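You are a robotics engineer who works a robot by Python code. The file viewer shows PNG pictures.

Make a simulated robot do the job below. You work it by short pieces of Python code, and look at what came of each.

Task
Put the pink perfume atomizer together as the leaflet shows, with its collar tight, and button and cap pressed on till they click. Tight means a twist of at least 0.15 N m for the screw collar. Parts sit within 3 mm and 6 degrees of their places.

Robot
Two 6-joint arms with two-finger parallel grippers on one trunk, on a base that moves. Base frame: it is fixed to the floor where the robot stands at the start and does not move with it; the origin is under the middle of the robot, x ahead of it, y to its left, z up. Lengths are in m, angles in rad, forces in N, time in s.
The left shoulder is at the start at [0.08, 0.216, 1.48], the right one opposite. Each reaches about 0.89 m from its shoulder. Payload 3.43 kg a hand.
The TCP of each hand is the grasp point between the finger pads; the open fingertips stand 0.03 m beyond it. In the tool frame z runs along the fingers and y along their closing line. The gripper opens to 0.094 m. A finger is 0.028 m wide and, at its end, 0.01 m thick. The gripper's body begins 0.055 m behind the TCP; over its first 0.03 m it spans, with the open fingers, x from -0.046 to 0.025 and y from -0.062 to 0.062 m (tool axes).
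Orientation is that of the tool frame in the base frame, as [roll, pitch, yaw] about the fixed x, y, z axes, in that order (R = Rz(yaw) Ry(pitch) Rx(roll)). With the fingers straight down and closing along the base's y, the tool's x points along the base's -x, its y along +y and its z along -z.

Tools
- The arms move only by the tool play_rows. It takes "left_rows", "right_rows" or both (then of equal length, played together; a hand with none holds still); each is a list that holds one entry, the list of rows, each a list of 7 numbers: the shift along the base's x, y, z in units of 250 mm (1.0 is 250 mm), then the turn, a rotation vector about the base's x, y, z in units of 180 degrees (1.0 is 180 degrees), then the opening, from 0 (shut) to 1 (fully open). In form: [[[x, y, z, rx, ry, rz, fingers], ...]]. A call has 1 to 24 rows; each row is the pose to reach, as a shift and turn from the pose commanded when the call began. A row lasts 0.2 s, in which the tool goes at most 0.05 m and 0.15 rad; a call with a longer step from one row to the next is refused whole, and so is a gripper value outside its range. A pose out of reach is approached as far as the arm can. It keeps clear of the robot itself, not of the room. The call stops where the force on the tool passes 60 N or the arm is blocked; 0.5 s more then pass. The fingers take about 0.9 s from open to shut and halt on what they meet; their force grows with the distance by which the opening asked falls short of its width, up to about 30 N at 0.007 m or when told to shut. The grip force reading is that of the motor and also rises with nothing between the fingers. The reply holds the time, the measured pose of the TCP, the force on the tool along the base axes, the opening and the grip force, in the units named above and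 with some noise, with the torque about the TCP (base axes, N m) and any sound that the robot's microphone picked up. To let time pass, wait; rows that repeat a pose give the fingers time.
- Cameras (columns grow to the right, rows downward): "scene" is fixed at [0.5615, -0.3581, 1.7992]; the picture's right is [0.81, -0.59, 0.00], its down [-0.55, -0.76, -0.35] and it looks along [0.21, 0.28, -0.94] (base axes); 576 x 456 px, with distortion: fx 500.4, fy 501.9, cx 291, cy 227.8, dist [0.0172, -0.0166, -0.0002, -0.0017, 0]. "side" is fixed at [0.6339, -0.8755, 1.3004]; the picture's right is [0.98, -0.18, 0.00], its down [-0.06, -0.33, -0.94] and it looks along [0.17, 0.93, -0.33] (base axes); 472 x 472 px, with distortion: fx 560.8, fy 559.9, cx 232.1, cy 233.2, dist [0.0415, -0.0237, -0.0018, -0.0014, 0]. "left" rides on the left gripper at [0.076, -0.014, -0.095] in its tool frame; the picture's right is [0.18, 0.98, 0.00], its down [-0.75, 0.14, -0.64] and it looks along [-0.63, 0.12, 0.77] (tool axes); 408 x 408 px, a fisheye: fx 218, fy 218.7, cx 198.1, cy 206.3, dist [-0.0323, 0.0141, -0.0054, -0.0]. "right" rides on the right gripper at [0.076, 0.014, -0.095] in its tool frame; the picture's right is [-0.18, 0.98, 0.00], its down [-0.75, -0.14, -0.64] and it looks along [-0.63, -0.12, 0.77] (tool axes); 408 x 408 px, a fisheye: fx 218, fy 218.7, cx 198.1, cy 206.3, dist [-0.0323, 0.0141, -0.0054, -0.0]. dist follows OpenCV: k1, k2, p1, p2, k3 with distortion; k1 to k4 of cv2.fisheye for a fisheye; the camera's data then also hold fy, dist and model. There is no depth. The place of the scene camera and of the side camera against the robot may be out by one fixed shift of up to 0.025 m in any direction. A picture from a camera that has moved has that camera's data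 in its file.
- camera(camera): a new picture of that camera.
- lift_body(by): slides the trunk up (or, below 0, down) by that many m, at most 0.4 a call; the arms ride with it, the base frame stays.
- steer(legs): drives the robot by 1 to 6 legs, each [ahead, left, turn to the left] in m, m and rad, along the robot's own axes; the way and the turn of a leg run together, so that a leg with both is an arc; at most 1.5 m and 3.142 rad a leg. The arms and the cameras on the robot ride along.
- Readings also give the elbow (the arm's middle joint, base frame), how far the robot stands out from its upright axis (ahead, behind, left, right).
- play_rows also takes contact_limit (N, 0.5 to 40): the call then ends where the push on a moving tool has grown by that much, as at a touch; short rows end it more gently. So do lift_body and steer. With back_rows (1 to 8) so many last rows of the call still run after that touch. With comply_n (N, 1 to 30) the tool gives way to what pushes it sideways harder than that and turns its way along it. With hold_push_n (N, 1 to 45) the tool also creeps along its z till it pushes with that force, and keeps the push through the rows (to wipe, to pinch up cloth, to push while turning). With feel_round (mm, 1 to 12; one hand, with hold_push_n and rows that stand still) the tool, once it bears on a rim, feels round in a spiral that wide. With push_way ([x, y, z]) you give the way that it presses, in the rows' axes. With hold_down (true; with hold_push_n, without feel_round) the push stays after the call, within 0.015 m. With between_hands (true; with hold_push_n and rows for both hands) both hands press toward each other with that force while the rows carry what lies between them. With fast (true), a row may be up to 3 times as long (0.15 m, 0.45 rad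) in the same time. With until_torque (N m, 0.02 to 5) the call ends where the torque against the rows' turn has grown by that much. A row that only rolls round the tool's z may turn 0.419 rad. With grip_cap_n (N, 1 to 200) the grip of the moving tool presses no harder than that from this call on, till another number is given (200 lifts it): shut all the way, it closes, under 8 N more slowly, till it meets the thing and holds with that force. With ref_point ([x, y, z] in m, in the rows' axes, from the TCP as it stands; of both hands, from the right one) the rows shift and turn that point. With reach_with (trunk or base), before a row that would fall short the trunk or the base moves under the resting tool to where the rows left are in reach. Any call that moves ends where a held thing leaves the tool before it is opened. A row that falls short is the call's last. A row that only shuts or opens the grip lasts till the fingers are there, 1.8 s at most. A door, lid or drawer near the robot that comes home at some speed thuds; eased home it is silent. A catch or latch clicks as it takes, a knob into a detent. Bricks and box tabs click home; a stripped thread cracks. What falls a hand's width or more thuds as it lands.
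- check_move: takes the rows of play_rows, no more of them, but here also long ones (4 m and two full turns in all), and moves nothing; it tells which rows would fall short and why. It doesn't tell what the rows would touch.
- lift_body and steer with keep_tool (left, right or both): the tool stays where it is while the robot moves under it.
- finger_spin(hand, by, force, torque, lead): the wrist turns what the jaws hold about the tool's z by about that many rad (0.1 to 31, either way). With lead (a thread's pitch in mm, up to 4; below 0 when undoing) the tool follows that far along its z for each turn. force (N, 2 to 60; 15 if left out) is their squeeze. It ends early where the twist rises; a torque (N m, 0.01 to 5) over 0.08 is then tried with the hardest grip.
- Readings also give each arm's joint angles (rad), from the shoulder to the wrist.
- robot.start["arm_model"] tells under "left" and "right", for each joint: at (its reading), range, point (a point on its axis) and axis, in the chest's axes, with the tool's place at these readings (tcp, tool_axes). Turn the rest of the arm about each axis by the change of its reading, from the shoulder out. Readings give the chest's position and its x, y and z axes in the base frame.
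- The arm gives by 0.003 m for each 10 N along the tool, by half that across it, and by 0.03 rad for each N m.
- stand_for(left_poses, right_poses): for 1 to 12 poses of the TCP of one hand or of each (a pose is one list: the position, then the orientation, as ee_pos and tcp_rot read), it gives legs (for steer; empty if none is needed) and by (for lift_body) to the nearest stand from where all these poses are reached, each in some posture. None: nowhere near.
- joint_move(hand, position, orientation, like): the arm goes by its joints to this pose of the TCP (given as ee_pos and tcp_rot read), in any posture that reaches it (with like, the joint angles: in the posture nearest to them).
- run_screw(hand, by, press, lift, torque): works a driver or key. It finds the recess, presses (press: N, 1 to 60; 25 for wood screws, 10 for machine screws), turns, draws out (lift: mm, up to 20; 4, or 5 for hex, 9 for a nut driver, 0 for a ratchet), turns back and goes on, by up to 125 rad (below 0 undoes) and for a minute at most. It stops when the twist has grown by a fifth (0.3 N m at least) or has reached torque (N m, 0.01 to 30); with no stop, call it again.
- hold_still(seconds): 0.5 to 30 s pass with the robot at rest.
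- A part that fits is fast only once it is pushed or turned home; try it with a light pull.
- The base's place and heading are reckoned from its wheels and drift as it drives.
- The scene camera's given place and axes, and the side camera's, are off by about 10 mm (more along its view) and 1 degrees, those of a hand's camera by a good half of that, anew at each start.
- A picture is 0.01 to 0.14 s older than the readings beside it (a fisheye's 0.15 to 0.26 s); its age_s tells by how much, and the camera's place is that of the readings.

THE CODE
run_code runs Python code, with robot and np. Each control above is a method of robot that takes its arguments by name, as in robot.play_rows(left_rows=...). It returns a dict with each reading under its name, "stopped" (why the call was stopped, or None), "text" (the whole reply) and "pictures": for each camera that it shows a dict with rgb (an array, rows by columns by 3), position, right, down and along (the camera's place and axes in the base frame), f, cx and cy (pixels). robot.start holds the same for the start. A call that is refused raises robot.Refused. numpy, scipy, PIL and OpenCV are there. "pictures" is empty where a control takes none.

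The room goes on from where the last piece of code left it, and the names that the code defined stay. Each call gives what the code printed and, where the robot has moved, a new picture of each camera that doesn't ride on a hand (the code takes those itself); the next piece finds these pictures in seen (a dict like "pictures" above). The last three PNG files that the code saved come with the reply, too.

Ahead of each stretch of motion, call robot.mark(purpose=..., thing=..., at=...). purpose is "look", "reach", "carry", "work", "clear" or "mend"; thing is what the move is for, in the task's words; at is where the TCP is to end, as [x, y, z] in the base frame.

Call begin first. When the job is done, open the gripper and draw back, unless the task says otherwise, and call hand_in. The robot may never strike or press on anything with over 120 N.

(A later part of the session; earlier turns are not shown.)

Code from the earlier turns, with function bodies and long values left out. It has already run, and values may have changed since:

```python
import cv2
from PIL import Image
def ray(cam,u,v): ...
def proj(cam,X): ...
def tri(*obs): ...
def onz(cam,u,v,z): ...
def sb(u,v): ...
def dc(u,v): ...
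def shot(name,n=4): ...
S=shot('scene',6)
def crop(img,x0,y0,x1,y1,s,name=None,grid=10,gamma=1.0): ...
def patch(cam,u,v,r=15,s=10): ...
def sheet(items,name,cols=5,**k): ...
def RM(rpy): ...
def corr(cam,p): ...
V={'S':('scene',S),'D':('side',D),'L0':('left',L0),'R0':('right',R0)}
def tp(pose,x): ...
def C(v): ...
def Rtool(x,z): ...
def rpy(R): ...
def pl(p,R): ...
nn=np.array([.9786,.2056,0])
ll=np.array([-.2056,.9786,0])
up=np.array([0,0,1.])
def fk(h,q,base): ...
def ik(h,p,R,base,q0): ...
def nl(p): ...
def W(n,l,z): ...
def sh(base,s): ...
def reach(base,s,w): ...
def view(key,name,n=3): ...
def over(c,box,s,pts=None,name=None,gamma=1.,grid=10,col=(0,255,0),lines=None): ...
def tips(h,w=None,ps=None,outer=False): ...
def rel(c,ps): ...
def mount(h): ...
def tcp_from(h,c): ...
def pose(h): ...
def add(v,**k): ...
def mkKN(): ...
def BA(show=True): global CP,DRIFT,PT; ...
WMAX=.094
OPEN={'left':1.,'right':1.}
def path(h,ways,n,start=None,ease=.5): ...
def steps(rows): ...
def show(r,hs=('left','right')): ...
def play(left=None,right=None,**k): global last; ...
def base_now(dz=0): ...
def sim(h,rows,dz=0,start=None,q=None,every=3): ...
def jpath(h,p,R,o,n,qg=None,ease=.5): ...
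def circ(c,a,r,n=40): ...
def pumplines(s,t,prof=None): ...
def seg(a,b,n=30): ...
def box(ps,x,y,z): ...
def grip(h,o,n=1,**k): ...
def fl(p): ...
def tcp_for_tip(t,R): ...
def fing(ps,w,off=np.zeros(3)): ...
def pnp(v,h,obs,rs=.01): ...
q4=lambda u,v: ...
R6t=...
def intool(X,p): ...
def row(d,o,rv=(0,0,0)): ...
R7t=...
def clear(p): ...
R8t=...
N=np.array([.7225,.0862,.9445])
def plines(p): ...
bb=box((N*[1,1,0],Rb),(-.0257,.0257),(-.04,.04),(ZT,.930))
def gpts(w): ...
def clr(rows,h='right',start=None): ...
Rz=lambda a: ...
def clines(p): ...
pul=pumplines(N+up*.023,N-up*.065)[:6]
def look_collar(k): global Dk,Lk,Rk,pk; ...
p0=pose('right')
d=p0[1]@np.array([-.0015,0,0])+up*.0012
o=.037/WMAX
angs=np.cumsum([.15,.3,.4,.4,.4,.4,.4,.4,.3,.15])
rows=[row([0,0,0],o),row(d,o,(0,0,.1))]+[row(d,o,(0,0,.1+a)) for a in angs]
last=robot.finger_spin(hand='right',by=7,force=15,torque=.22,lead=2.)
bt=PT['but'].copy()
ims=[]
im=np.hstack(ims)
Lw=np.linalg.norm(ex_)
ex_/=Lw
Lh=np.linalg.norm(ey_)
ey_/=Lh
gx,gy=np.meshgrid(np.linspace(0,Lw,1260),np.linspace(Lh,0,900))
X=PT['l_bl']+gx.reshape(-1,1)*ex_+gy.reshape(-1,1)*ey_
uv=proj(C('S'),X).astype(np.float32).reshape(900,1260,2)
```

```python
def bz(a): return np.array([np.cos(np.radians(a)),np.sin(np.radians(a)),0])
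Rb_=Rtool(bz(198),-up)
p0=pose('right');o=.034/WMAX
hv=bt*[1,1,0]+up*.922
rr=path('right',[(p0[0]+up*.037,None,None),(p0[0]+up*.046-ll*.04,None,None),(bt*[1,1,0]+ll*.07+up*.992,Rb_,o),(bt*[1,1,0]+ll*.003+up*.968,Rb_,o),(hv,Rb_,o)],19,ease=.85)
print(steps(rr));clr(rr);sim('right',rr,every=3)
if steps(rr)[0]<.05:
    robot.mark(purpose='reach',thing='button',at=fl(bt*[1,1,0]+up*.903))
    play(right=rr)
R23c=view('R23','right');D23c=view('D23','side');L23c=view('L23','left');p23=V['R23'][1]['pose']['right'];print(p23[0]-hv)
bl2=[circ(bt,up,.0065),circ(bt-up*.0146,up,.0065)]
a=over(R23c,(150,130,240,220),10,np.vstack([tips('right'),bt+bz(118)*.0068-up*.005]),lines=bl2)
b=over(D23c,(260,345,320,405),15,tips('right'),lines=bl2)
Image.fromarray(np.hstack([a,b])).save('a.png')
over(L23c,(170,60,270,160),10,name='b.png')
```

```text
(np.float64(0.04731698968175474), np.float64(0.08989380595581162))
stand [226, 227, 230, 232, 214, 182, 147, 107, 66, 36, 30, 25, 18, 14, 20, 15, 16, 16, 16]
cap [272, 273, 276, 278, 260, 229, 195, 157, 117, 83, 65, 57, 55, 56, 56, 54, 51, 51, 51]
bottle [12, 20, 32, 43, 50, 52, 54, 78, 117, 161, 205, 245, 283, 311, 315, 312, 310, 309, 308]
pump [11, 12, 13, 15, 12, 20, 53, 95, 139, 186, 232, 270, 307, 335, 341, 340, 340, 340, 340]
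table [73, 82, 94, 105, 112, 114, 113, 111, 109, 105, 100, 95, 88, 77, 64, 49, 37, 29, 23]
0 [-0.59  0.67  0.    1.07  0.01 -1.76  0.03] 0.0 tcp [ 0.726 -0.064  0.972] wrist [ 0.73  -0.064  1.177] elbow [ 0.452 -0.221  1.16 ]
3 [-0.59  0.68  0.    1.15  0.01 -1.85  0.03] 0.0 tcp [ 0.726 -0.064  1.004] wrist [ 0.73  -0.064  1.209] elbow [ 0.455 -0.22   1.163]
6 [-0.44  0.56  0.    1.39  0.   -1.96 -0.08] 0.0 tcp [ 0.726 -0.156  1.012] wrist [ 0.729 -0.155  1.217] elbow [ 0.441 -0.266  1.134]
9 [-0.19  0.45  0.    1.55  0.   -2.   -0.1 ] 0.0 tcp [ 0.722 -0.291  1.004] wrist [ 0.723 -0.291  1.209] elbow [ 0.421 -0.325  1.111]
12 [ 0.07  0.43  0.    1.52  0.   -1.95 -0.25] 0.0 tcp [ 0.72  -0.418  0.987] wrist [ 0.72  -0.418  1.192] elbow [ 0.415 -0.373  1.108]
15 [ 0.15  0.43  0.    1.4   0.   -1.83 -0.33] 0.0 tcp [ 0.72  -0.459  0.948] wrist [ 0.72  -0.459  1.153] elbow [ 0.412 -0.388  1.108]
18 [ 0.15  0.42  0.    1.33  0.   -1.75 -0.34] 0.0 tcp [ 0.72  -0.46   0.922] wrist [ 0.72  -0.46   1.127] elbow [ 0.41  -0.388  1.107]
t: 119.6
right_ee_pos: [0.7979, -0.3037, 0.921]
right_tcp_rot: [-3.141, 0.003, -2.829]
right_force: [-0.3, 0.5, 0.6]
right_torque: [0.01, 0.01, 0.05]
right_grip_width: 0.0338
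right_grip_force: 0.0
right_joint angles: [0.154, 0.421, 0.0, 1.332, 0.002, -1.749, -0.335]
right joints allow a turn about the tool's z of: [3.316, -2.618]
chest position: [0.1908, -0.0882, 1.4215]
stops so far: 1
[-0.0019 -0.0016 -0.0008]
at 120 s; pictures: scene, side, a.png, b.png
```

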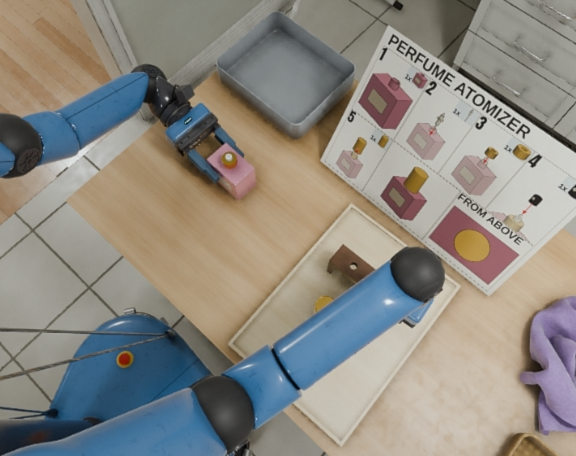

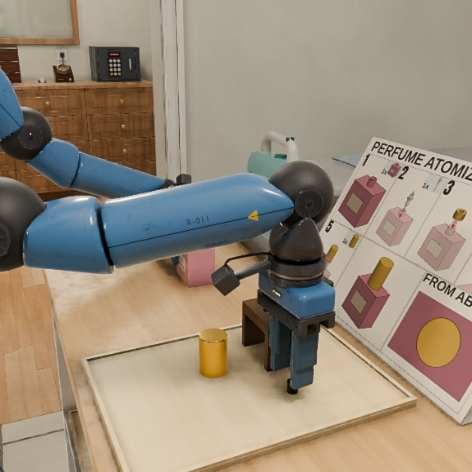

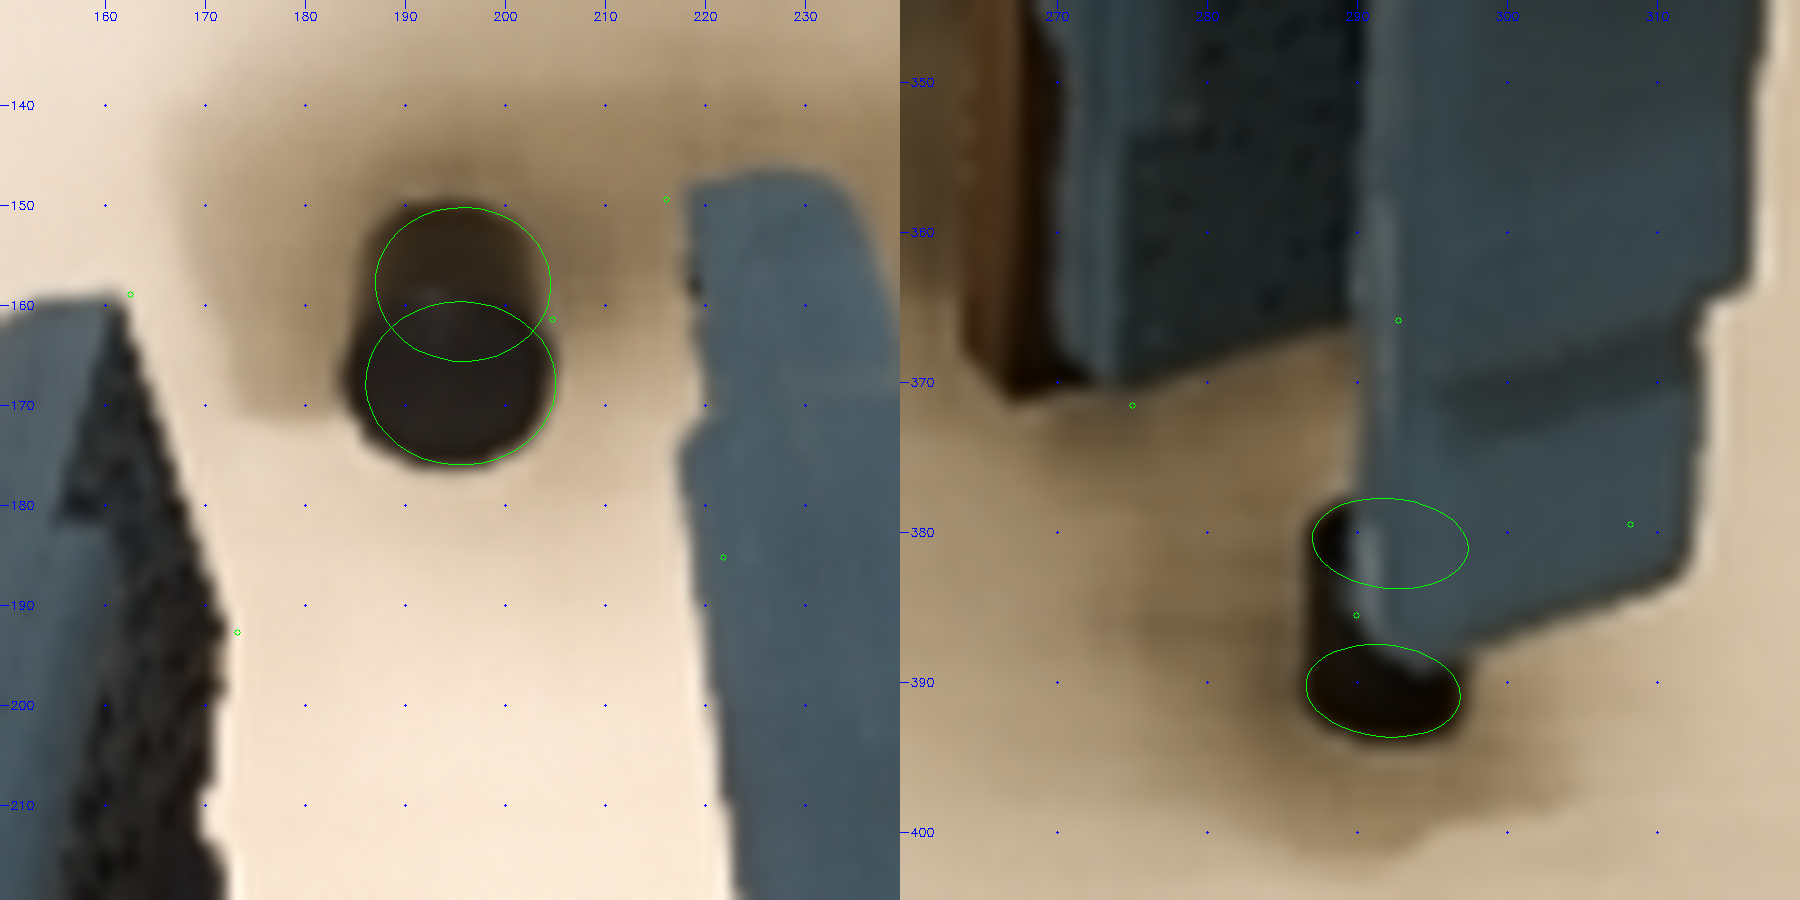

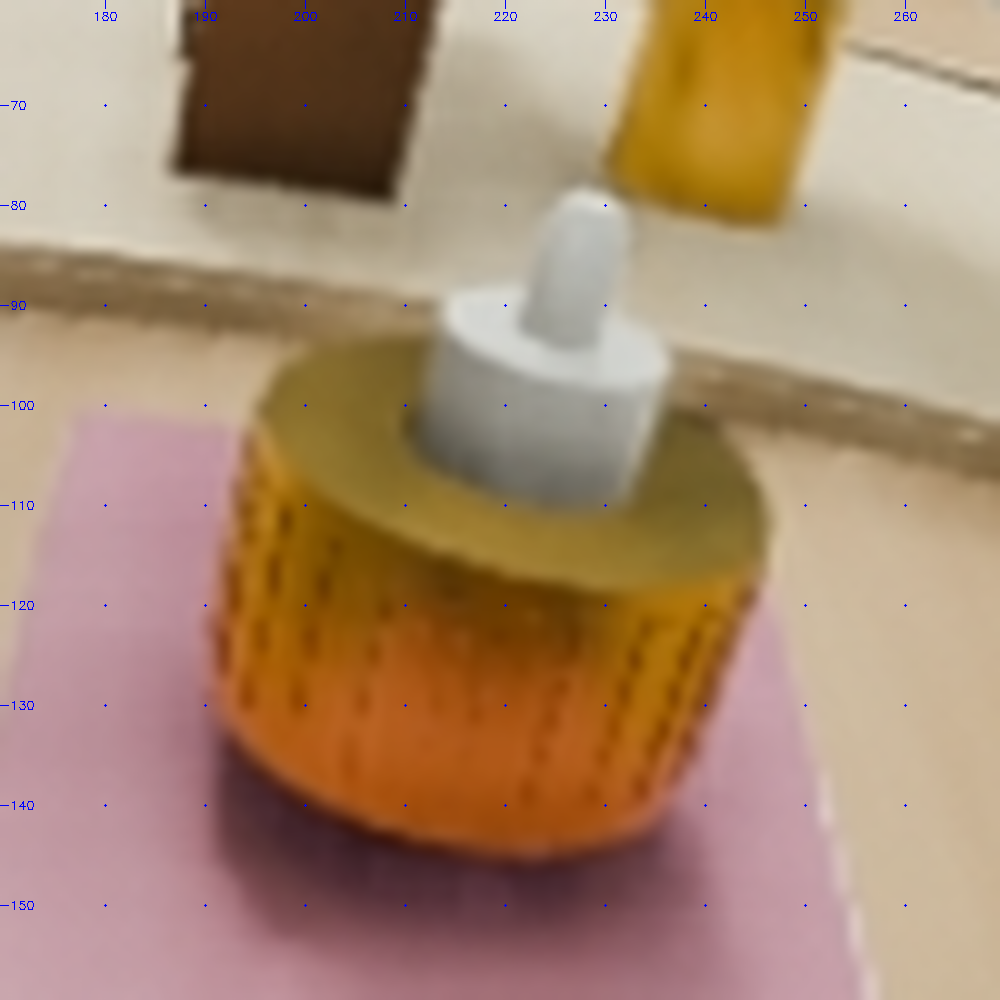

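```python
b23=onz(R23c,194.2,167.8,.8828);print(b23,bt)
tg=b23*[1,1,0]-Rb_[:,1]*.0004+up*.9032
rr=path('right',[(tg,Rb_,.024/WMAX)],4,ease=.7)
play(right=rr)
grip('right',0,grip_cap_n=25)
R24c=view('R24','right');D24c=view('D24','side');p24=V['R24'][1]['pose']['right'];print(p24[0]-tg,intool(b23,p24))
bl2=[circ(b23,up,.007),circ(b23-up*.0146,up,.007)]
a=over(R24c,(150,130,240,220),10,tips('right'),lines=bl2,gamma=.6)
b=over(D24c,(260,345,320,405),15,tips('right'),lines=bl2)
Image.fromarray(np.hstack([a,b])).save('a.png')
```

```text
[ 0.7996 -0.3031  0.8828] [ 0.7997 -0.3022  0.8828]
t: 120.6
right_ee_pos: [0.8005, -0.3028, 0.9037]
right_tcp_rot: [3.14, 0.001, -2.829]
right_force: [-0.3, 0.5, 0.8]
right_torque: [0.02, 0.0, 0.02]
right_grip_width: 0.0234
right_grip_force: 0.1
right_joint angles: [0.152, 0.424, 0.0, 1.271, 0.002, -1.693, -0.335]
right joints allow a turn about the tool's z of: [3.316, -2.618]
chest position: [0.1908, -0.0881, 1.4215]
stops so far: 1
t: 122.0
right_ee_pos: [0.8007, -0.3031, 0.9035]
right_tcp_rot: [-3.141, 0.001, -2.829]
right_force: [1.0, 0.5, 0.2]
right_mean force: [0.19, 0.09, 0.23]
right_torque: [0.02, 0.01, 0.01]
right_grip_width: 0.0136
right_grip_force: 24.7
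right_joint angles: [0.154, 0.424, 0.0, 1.269, 0.002, -1.691, -0.335]
right joints allow a turn about the tool's z of: [3.316, -2.618]
chest position: [0.1907, -0.0881, 1.4215]
stops so far: 1
[0.0002 0.     0.0007] [0.0003 0.0004 0.0211]
at 122 s; pictures: scene, side, a.png
```

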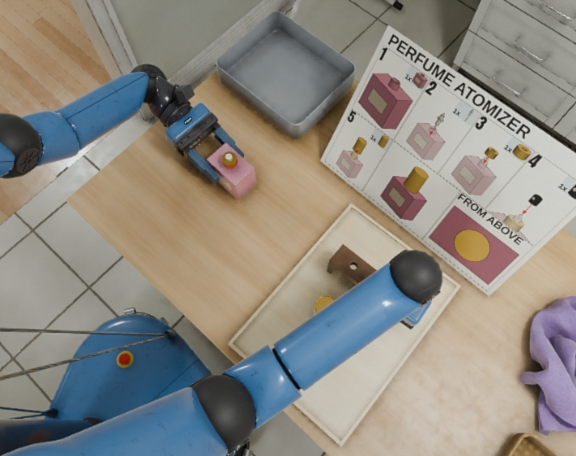

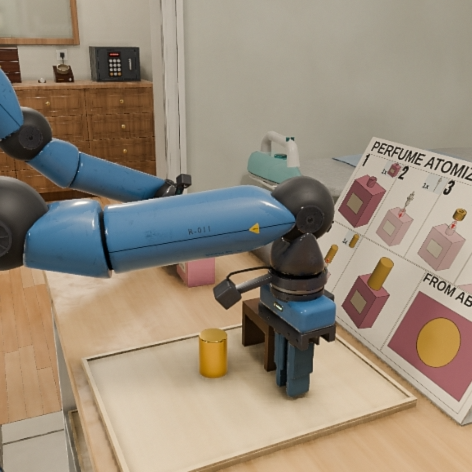

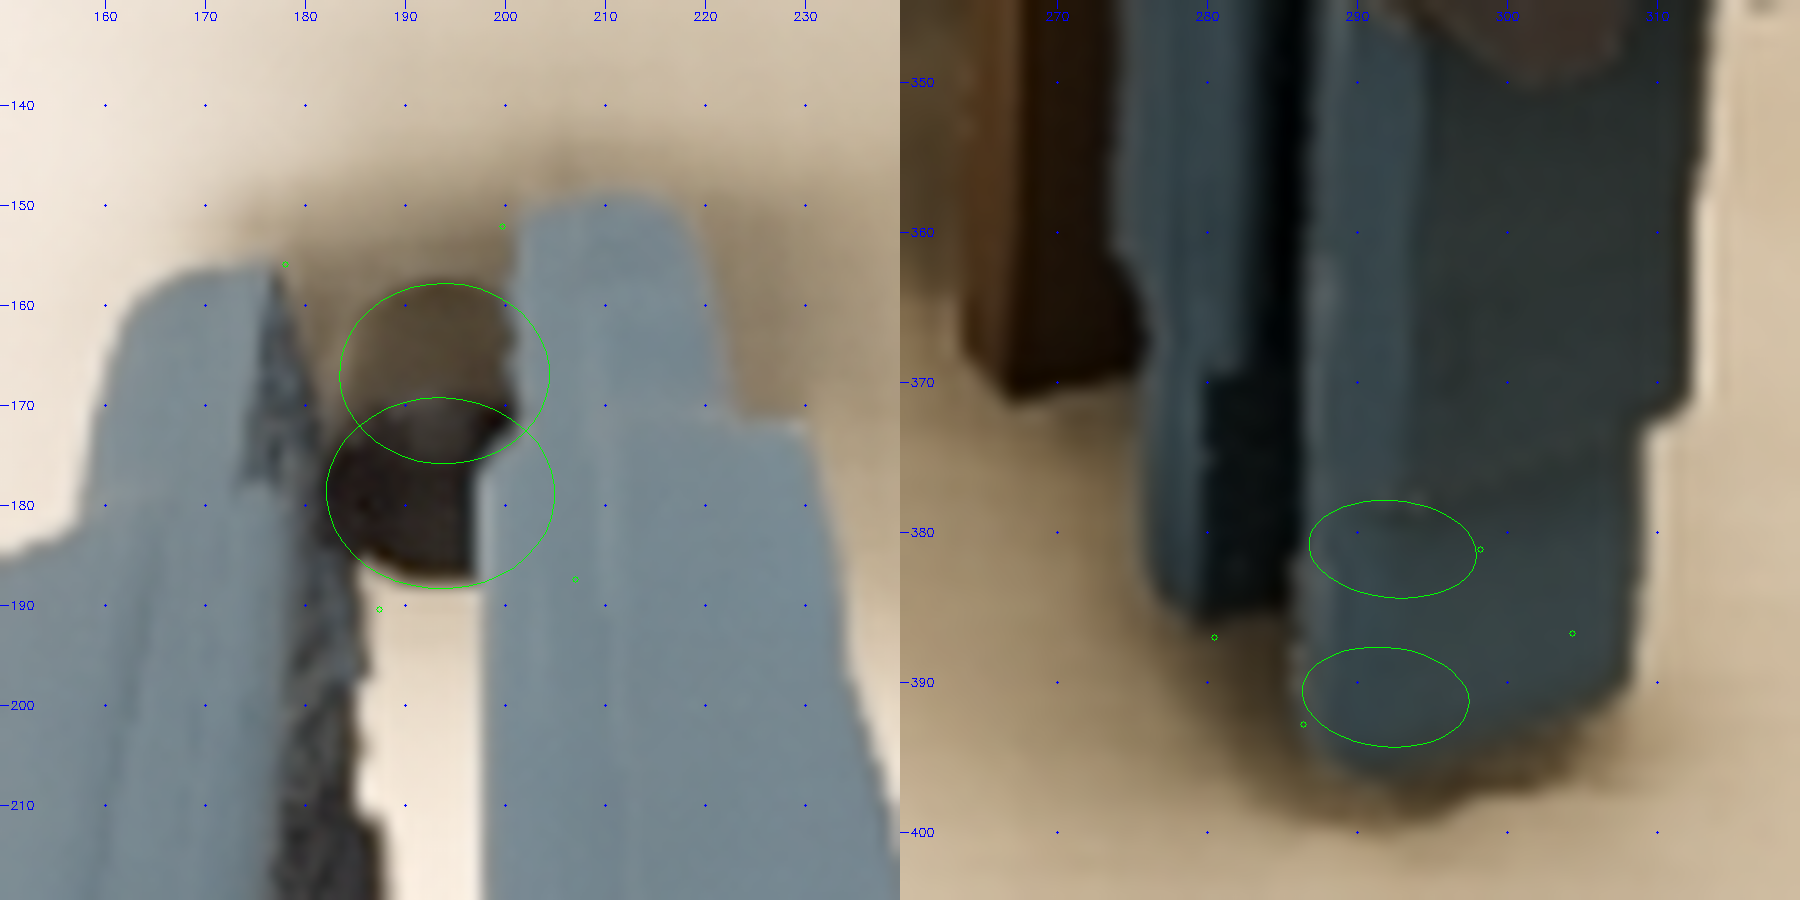

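```python
BT=np.array([.0003,.0004,.0211]);BB=np.array([.0003,.0004,.0357])
Rb2=Rtool(bz(270),-up);p0=pose('right')
hv=N+up*.0275-Rb2@BB
rr=path('right',[(p0[0]+up*.06,Rz(.1)@p0[1],0),(p0[0]*[1,1,0]+ll*.045+up*.991,Rz(.25)@p0[1],0),(hv-ll*.04+up*.008,Rz(-.08)@Rb2,0),(hv,Rb2,0)],20,ease=.97)
print(steps(rr));clr([w[:6]+[.15] for w in rr]);sim('right',rr,every=3)
if steps(rr)[0]<.05 and steps(rr)[1]<.15:
    robot.mark(purpose='carry',thing='button',at=fl(hv-up*.011))
    play(right=rr)
def blines(p): return [circ(tp(p,BT),p[1][:,2],.007),circ(tp(p,BB),p[1][:,2],.007)]
cl=[circ(N+up*.007,up,.014),circ(N-up*.0102,up,.014)]
def look_b(k):
    global Rk,Lk,Dk,pk
    Rk=view('R'+k,'right');Lk=view('L'+k,'left');Dk=view('D'+k,'side');pk=V['R'+k][1]['pose']['right'];print('button bottom - N',nl(tp(pk,BB)-N))
    a=over(Rk,(140,105,250,215),8,None,gamma=.8,lines=blines(pk)+pul[:3]+cl+bb)
    b=over(Lk,(180,30,290,140),8,None,gamma=.7,lines=blines(pk)+pul[:3]+cl)
    Image.fromarray(np.hstack([a,b])).save('a.png')
    a=over(Rk,(160,130,230,200),12,None,gamma=.7);b=over(Lk,(195,40,265,110),12,None,gamma=.7)
    Image.fromarray(np.hstack([a,b])).save('b.png')
look_b('25')
```

```text
(np.float64(0.04658958974471429), np.float64(0.1455430970439194))
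stand [22, 26, 27, 27, 27, 28, 21, 27, 33, 39, 69, 109, 148, 182, 200, 210, 215, 219, 221, 221]
cap [53, 56, 59, 59, 63, 65, 58, 57, 66, 90, 124, 162, 199, 220, 236, 248, 255, 259, 260, 261]
bottle [307, 308, 309, 311, 315, 316, 289, 259, 222, 179, 137, 99, 70, 56, 55, 53, 50, 48, 47, 47]
pump [341, 341, 341, 341, 342, 340, 310, 276, 239, 202, 161, 119, 81, 50, 28, 16, 12, 10, 10, 9]
table [6, 10, 19, 34, 53, 73, 90, 97, 103, 108, 112, 114, 116, 117, 117, 115, 112, 110, 109, 109]
0 [ 0.16  0.42  0.    1.28  0.   -1.7  -0.34] 0.0 tcp [ 0.72  -0.461  0.905] wrist [ 0.72  -0.462  1.11 ] elbow [ 0.409 -0.388  1.106]
3 [ 0.16  0.43  0.    1.36  0.   -1.78 -0.37] 0.0 tcp [ 0.72  -0.461  0.933] wrist [ 0.72  -0.462  1.138] elbow [ 0.41  -0.389  1.107]
6 [ 0.08  0.44  0.    1.52  0.   -1.96 -0.49] 0.0 tcp [ 0.72  -0.424  0.989] wrist [ 0.72  -0.424  1.194] elbow [ 0.416 -0.376  1.109]
9 [-0.17  0.44  0.    1.56  0.   -2.01 -0.64] 0.0002 tcp [ 0.722 -0.3    1.007] wrist [ 0.722 -0.3    1.212] elbow [ 0.42  -0.329  1.11 ]
12 [-0.42  0.54  0.    1.44  0.   -1.97 -0.78] 0.0 tcp [ 0.725 -0.169  1.015] wrist [ 0.725 -0.169  1.22 ] elbow [ 0.436 -0.273  1.129]
15 [-0.56  0.63  0.    1.26  0.   -1.9  -0.84] 0.0 tcp [ 0.725 -0.088  1.014] wrist [ 0.725 -0.088  1.219] elbow [ 0.448 -0.233  1.152]
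18 [-0.59  0.67  0.    1.19  0.   -1.85 -0.84] 0.0 tcp [ 0.725 -0.065  1.008] wrist [ 0.725 -0.065  1.213] elbow [ 0.451 -0.221  1.16 ]
19 [-0.6   0.67  0.    1.18  0.   -1.85 -0.84] 0.0 tcp [ 0.725 -0.064  1.008] wrist [ 0.725 -0.064  1.213] elbow [ 0.452 -0.221  1.16 ]
t: 126.5
right_ee_pos: [0.7233, 0.0871, 1.008]
right_tcp_rot: [-3.141, -0.001, -1.57]
right_force: [0.2, 0.0, -0.6]
right_torque: [0.02, -0.02, -0.01]
right_grip_width: 0.0136
right_grip_force: 23.6
right_joint angles: [-0.597, 0.677, 0.0, 1.169, -0.002, -1.843, -0.843]
right joints allow a turn about the tool's z of: [3.84, -2.094]
chest position: [0.1908, -0.0881, 1.4215]
stops so far: 1
button bottom - N [0.0025 0.0021 0.0283]
at 126 s; pictures: scene, side, a.png, b.png
```

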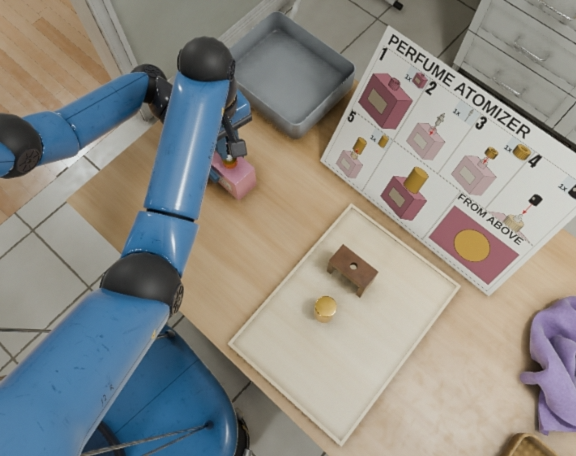

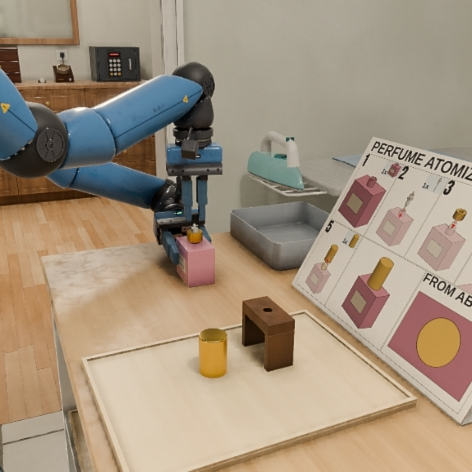

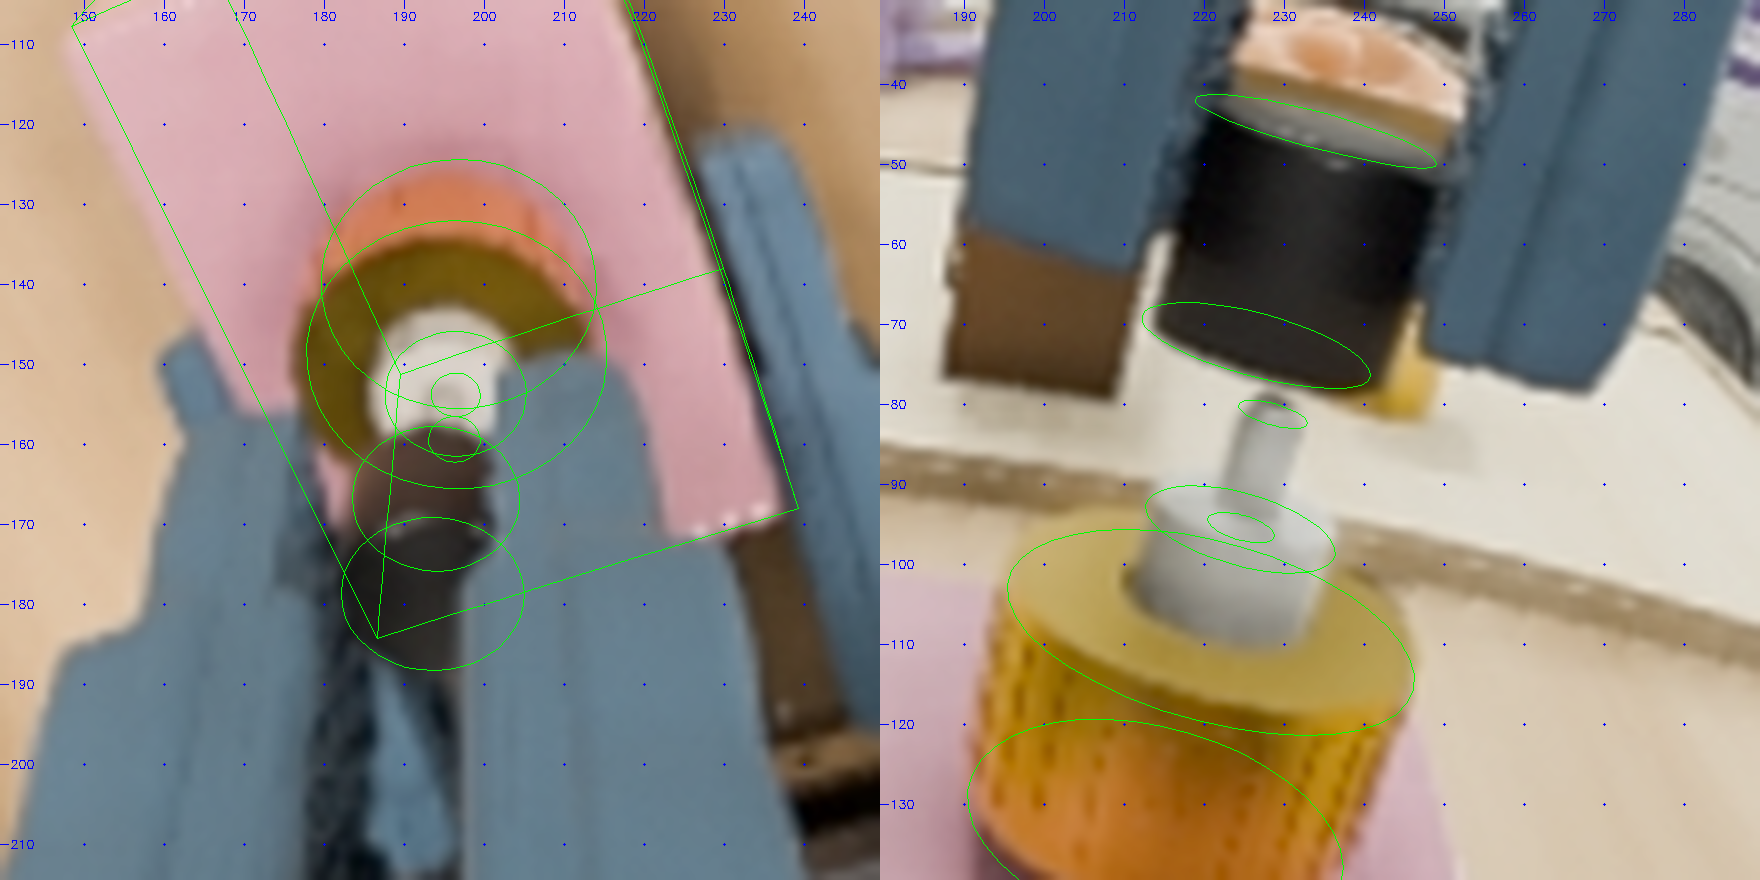

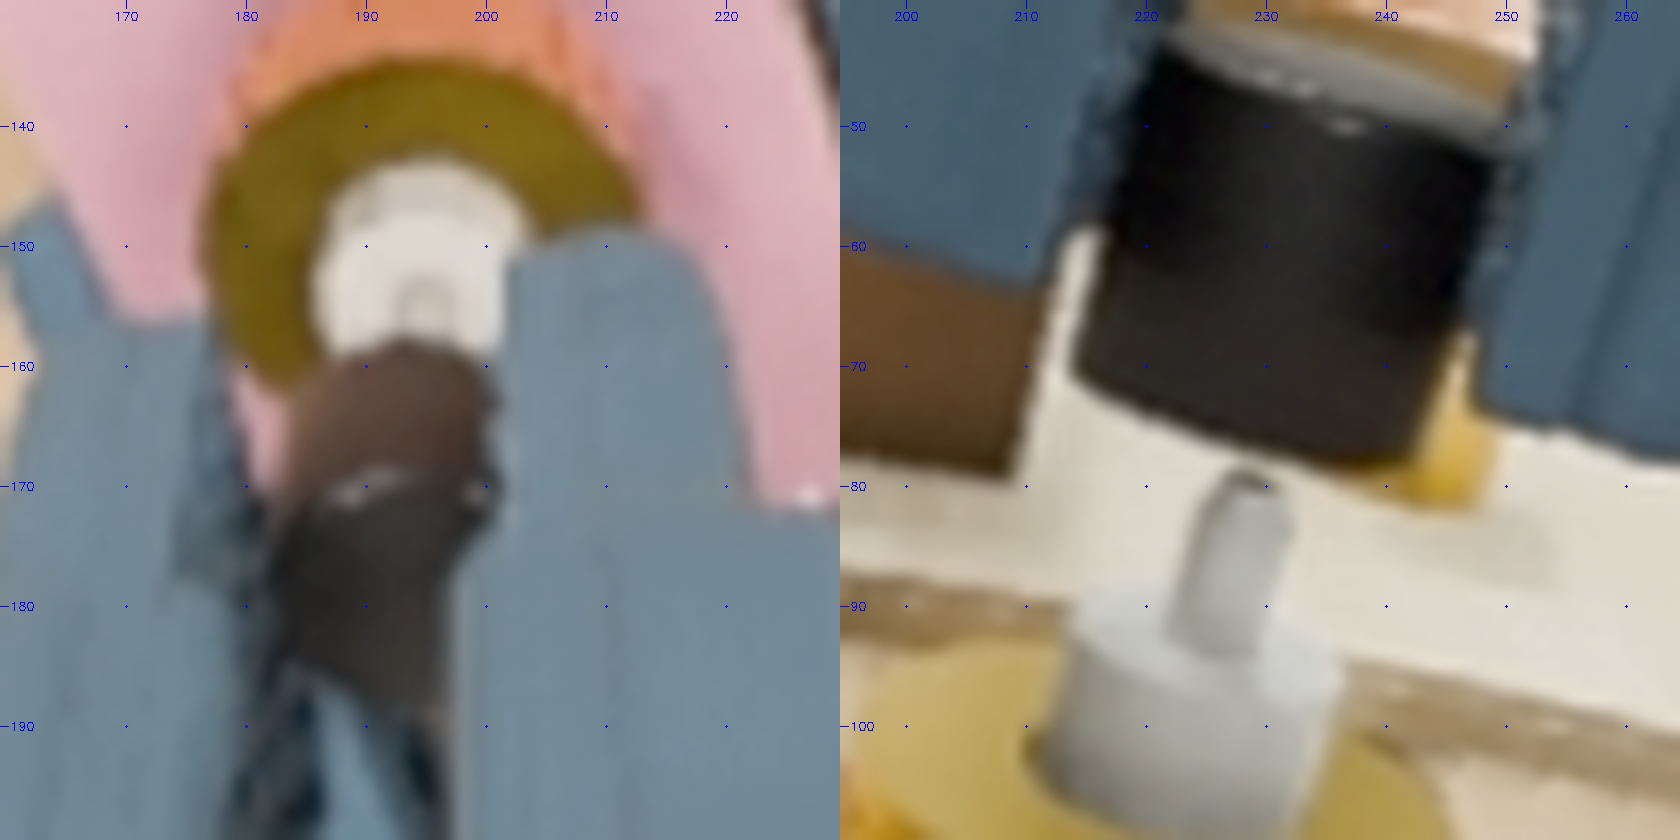

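```python
for n,a,b in(('bt',(193.5,178.8),(236,46.5)),('bb',(193.8,166.9),(228.1,73)),('body',(194.7,154.6),(224.9,93.4)),('collar',(195,150.7),(220.8,105.7))):
    X,e=tri((Rk,*a),(Lk,*b));print(n,(nl(X-N)*1000).round(2),np.round(e,4))
```

```text
bt [ 1.97  2.19 42.73] [0.0005 0.0005]
bb [ 2.15  2.15 28.19] [0.0004 0.0004]
body [ 0.59 -0.33 15.65] [0.0005 0.0005]
collar [0.88 0.2  8.09] [0.0004 0.0004]
at 126 s; pictures: none, as the robot has not moved
```

```python
d=-nn*.0013-ll*.0018
rows=[row(d*f-up*z,0) for f,z in((.6,.0012),(.95,.0024),(1,.0028))]
play(right=rows);look_b('26')
```

```text
t: 127.2
right_ee_pos: [0.7234, 0.086, 1.0051]
right_tcp_rot: [-3.141, -0.001, -1.572]
right_force: [-0.3, 0.4, -0.6]
right_torque: [0.02, 0.01, 0.02]
right_grip_width: 0.0136
right_grip_force: 24.2
right_joint angles: [-0.595, 0.667, 0.0, 1.178, -0.002, -1.843, -0.845]
right joints allow a turn about the tool's z of: [3.84, -2.094]
chest position: [0.1908, -0.088, 1.4215]
stops so far: 1
button bottom - N [0.0008 0.0004 0.0253]
at 127 s; pictures: scene, side, a.png, b.png
```

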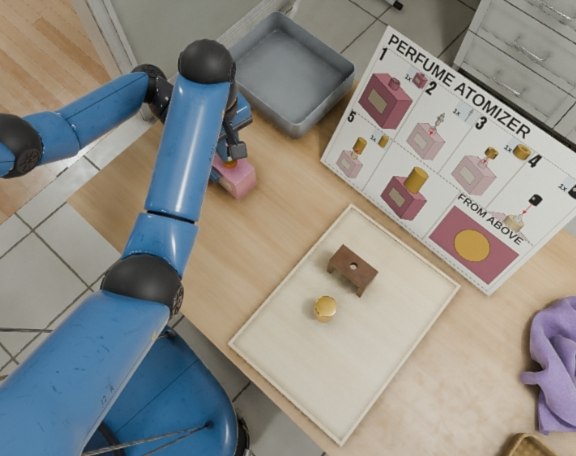

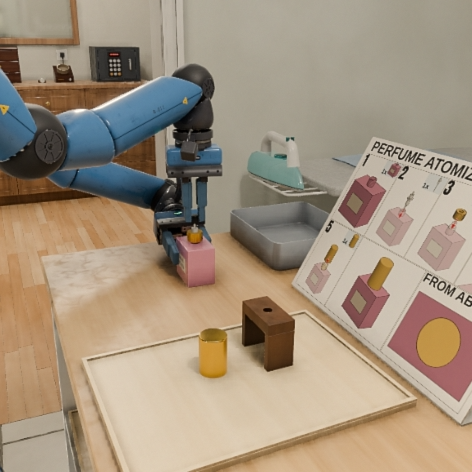

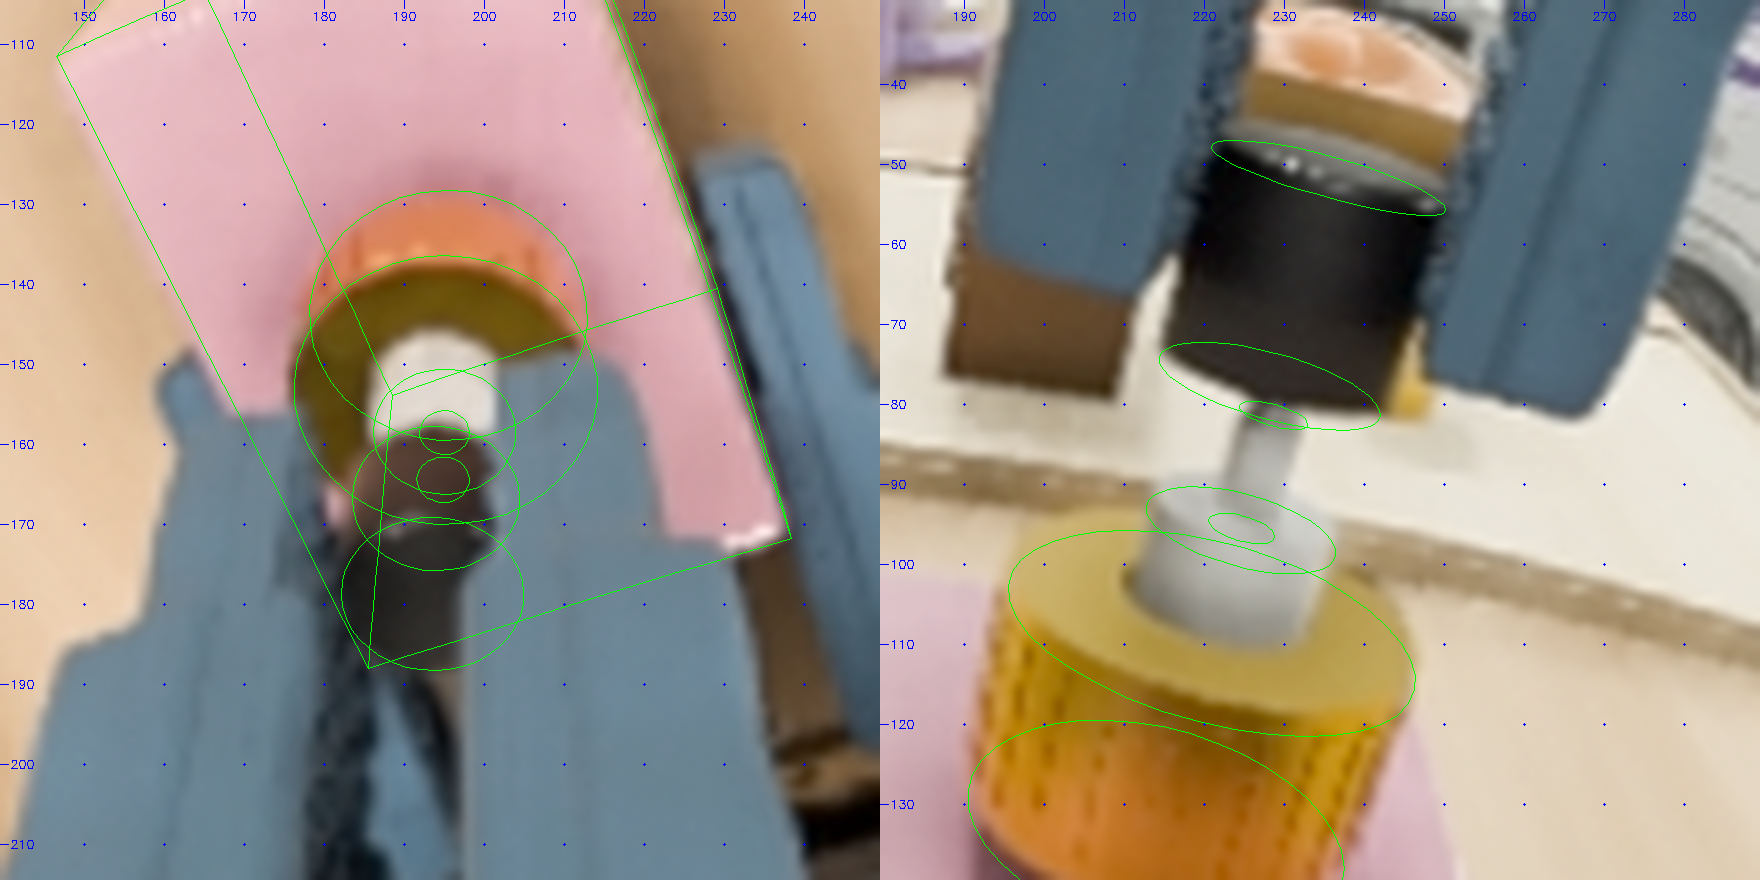

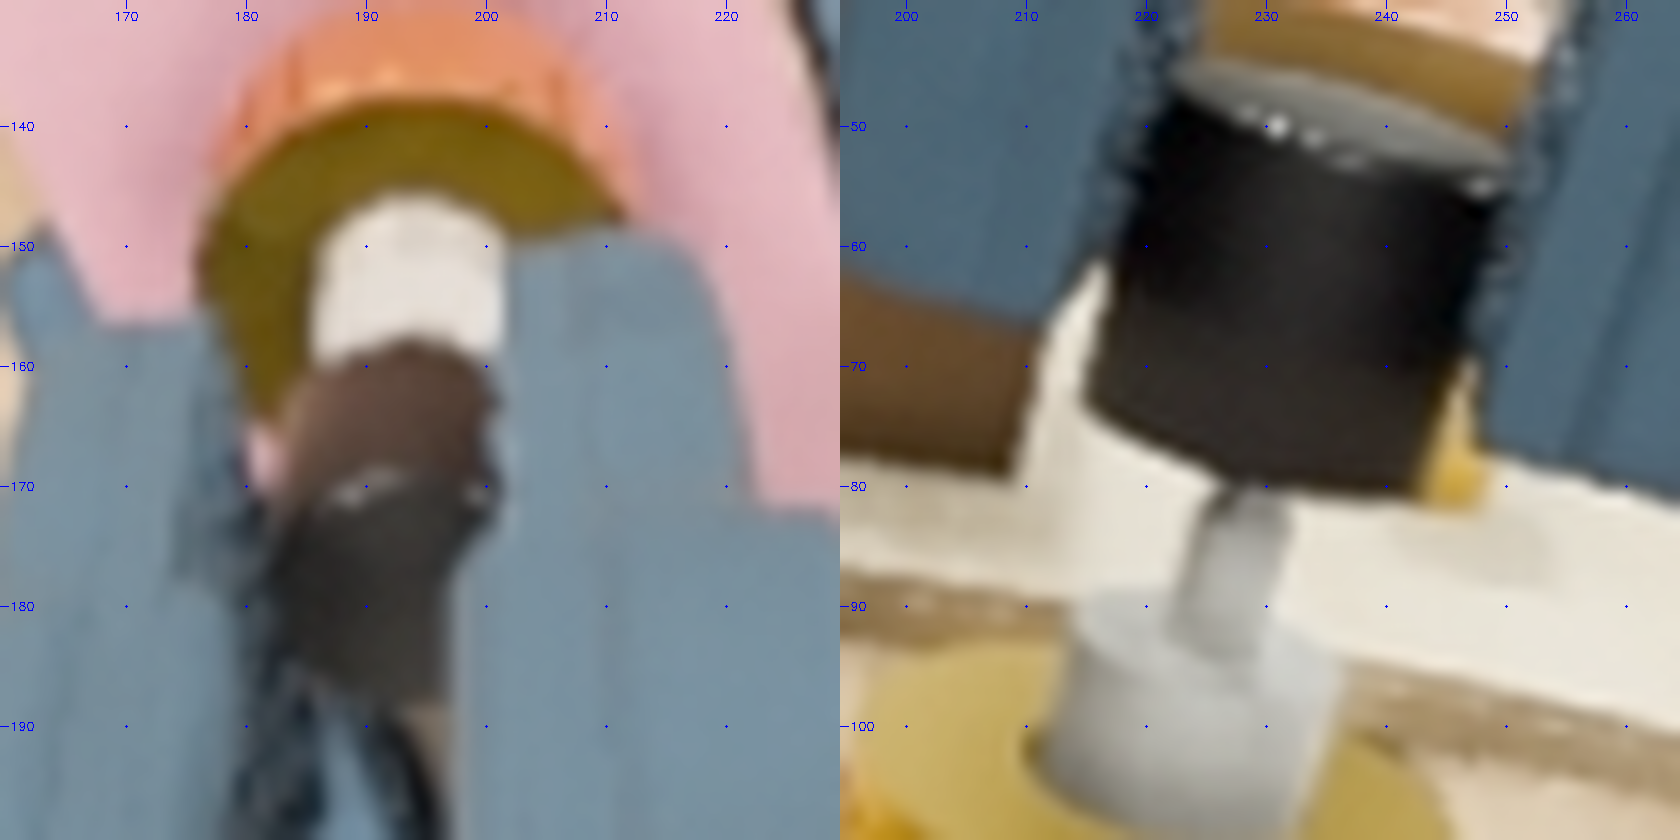

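```python
for n,a,b in(('bb',(193.8,166.9),(228.9,75.7)),('body',(194,157.8),(224.9,93.4)),('collar',(194.3,153.8),(220.8,105.7))):
    X,e=tri((Rk,*a),(Lk,*b));print(n,(nl(X-N)*1000).round(2),np.round(e,4))
d=-nn*.0004-ll*.0004
robot.mark(purpose='work',thing='button',at=fl(pk[0]+d-up*.009))
rows=[row(d-up*z,0) for z in np.arange(.001,.0161,.001)]
play(right=rows,contact_limit=16);look_b('27')
```

```text
bb [ 0.64 -0.12 26.09] [0. 0.]
body [ 0.11 -1.17 15.27] [0.0001 0.0001]
collar [ 0.43 -0.57  7.68] [0. 0.]
t: 131.0
right_ee_pos: [0.7224, 0.0853, 0.9985]
right_tcp_rot: [-3.139, 0.001, -1.572]
right_force: [0.2, -0.3, 0.3]
right_torque: [0.05, -0.03, -0.02]
right_grip_width: 0.0136
right_grip_force: 24.2
right_joint angles: [-0.595, 0.663, 0.0, 1.162, -0.002, -1.822, -0.845]
right joints allow a turn about the tool's z of: [3.84, -2.094]
chest position: [0.1901, -0.0899, 1.4217]
heard: snap
stops so far: 1
stopped in row 16 (right hand): the force on the tool changed by as much as was asked; the commanded pose now lies on the row's line, as far along as the tool got
button bottom - N [-0.0003 -0.      0.0166]
at 131 s; pictures: scene, side, a.png, b.png
```

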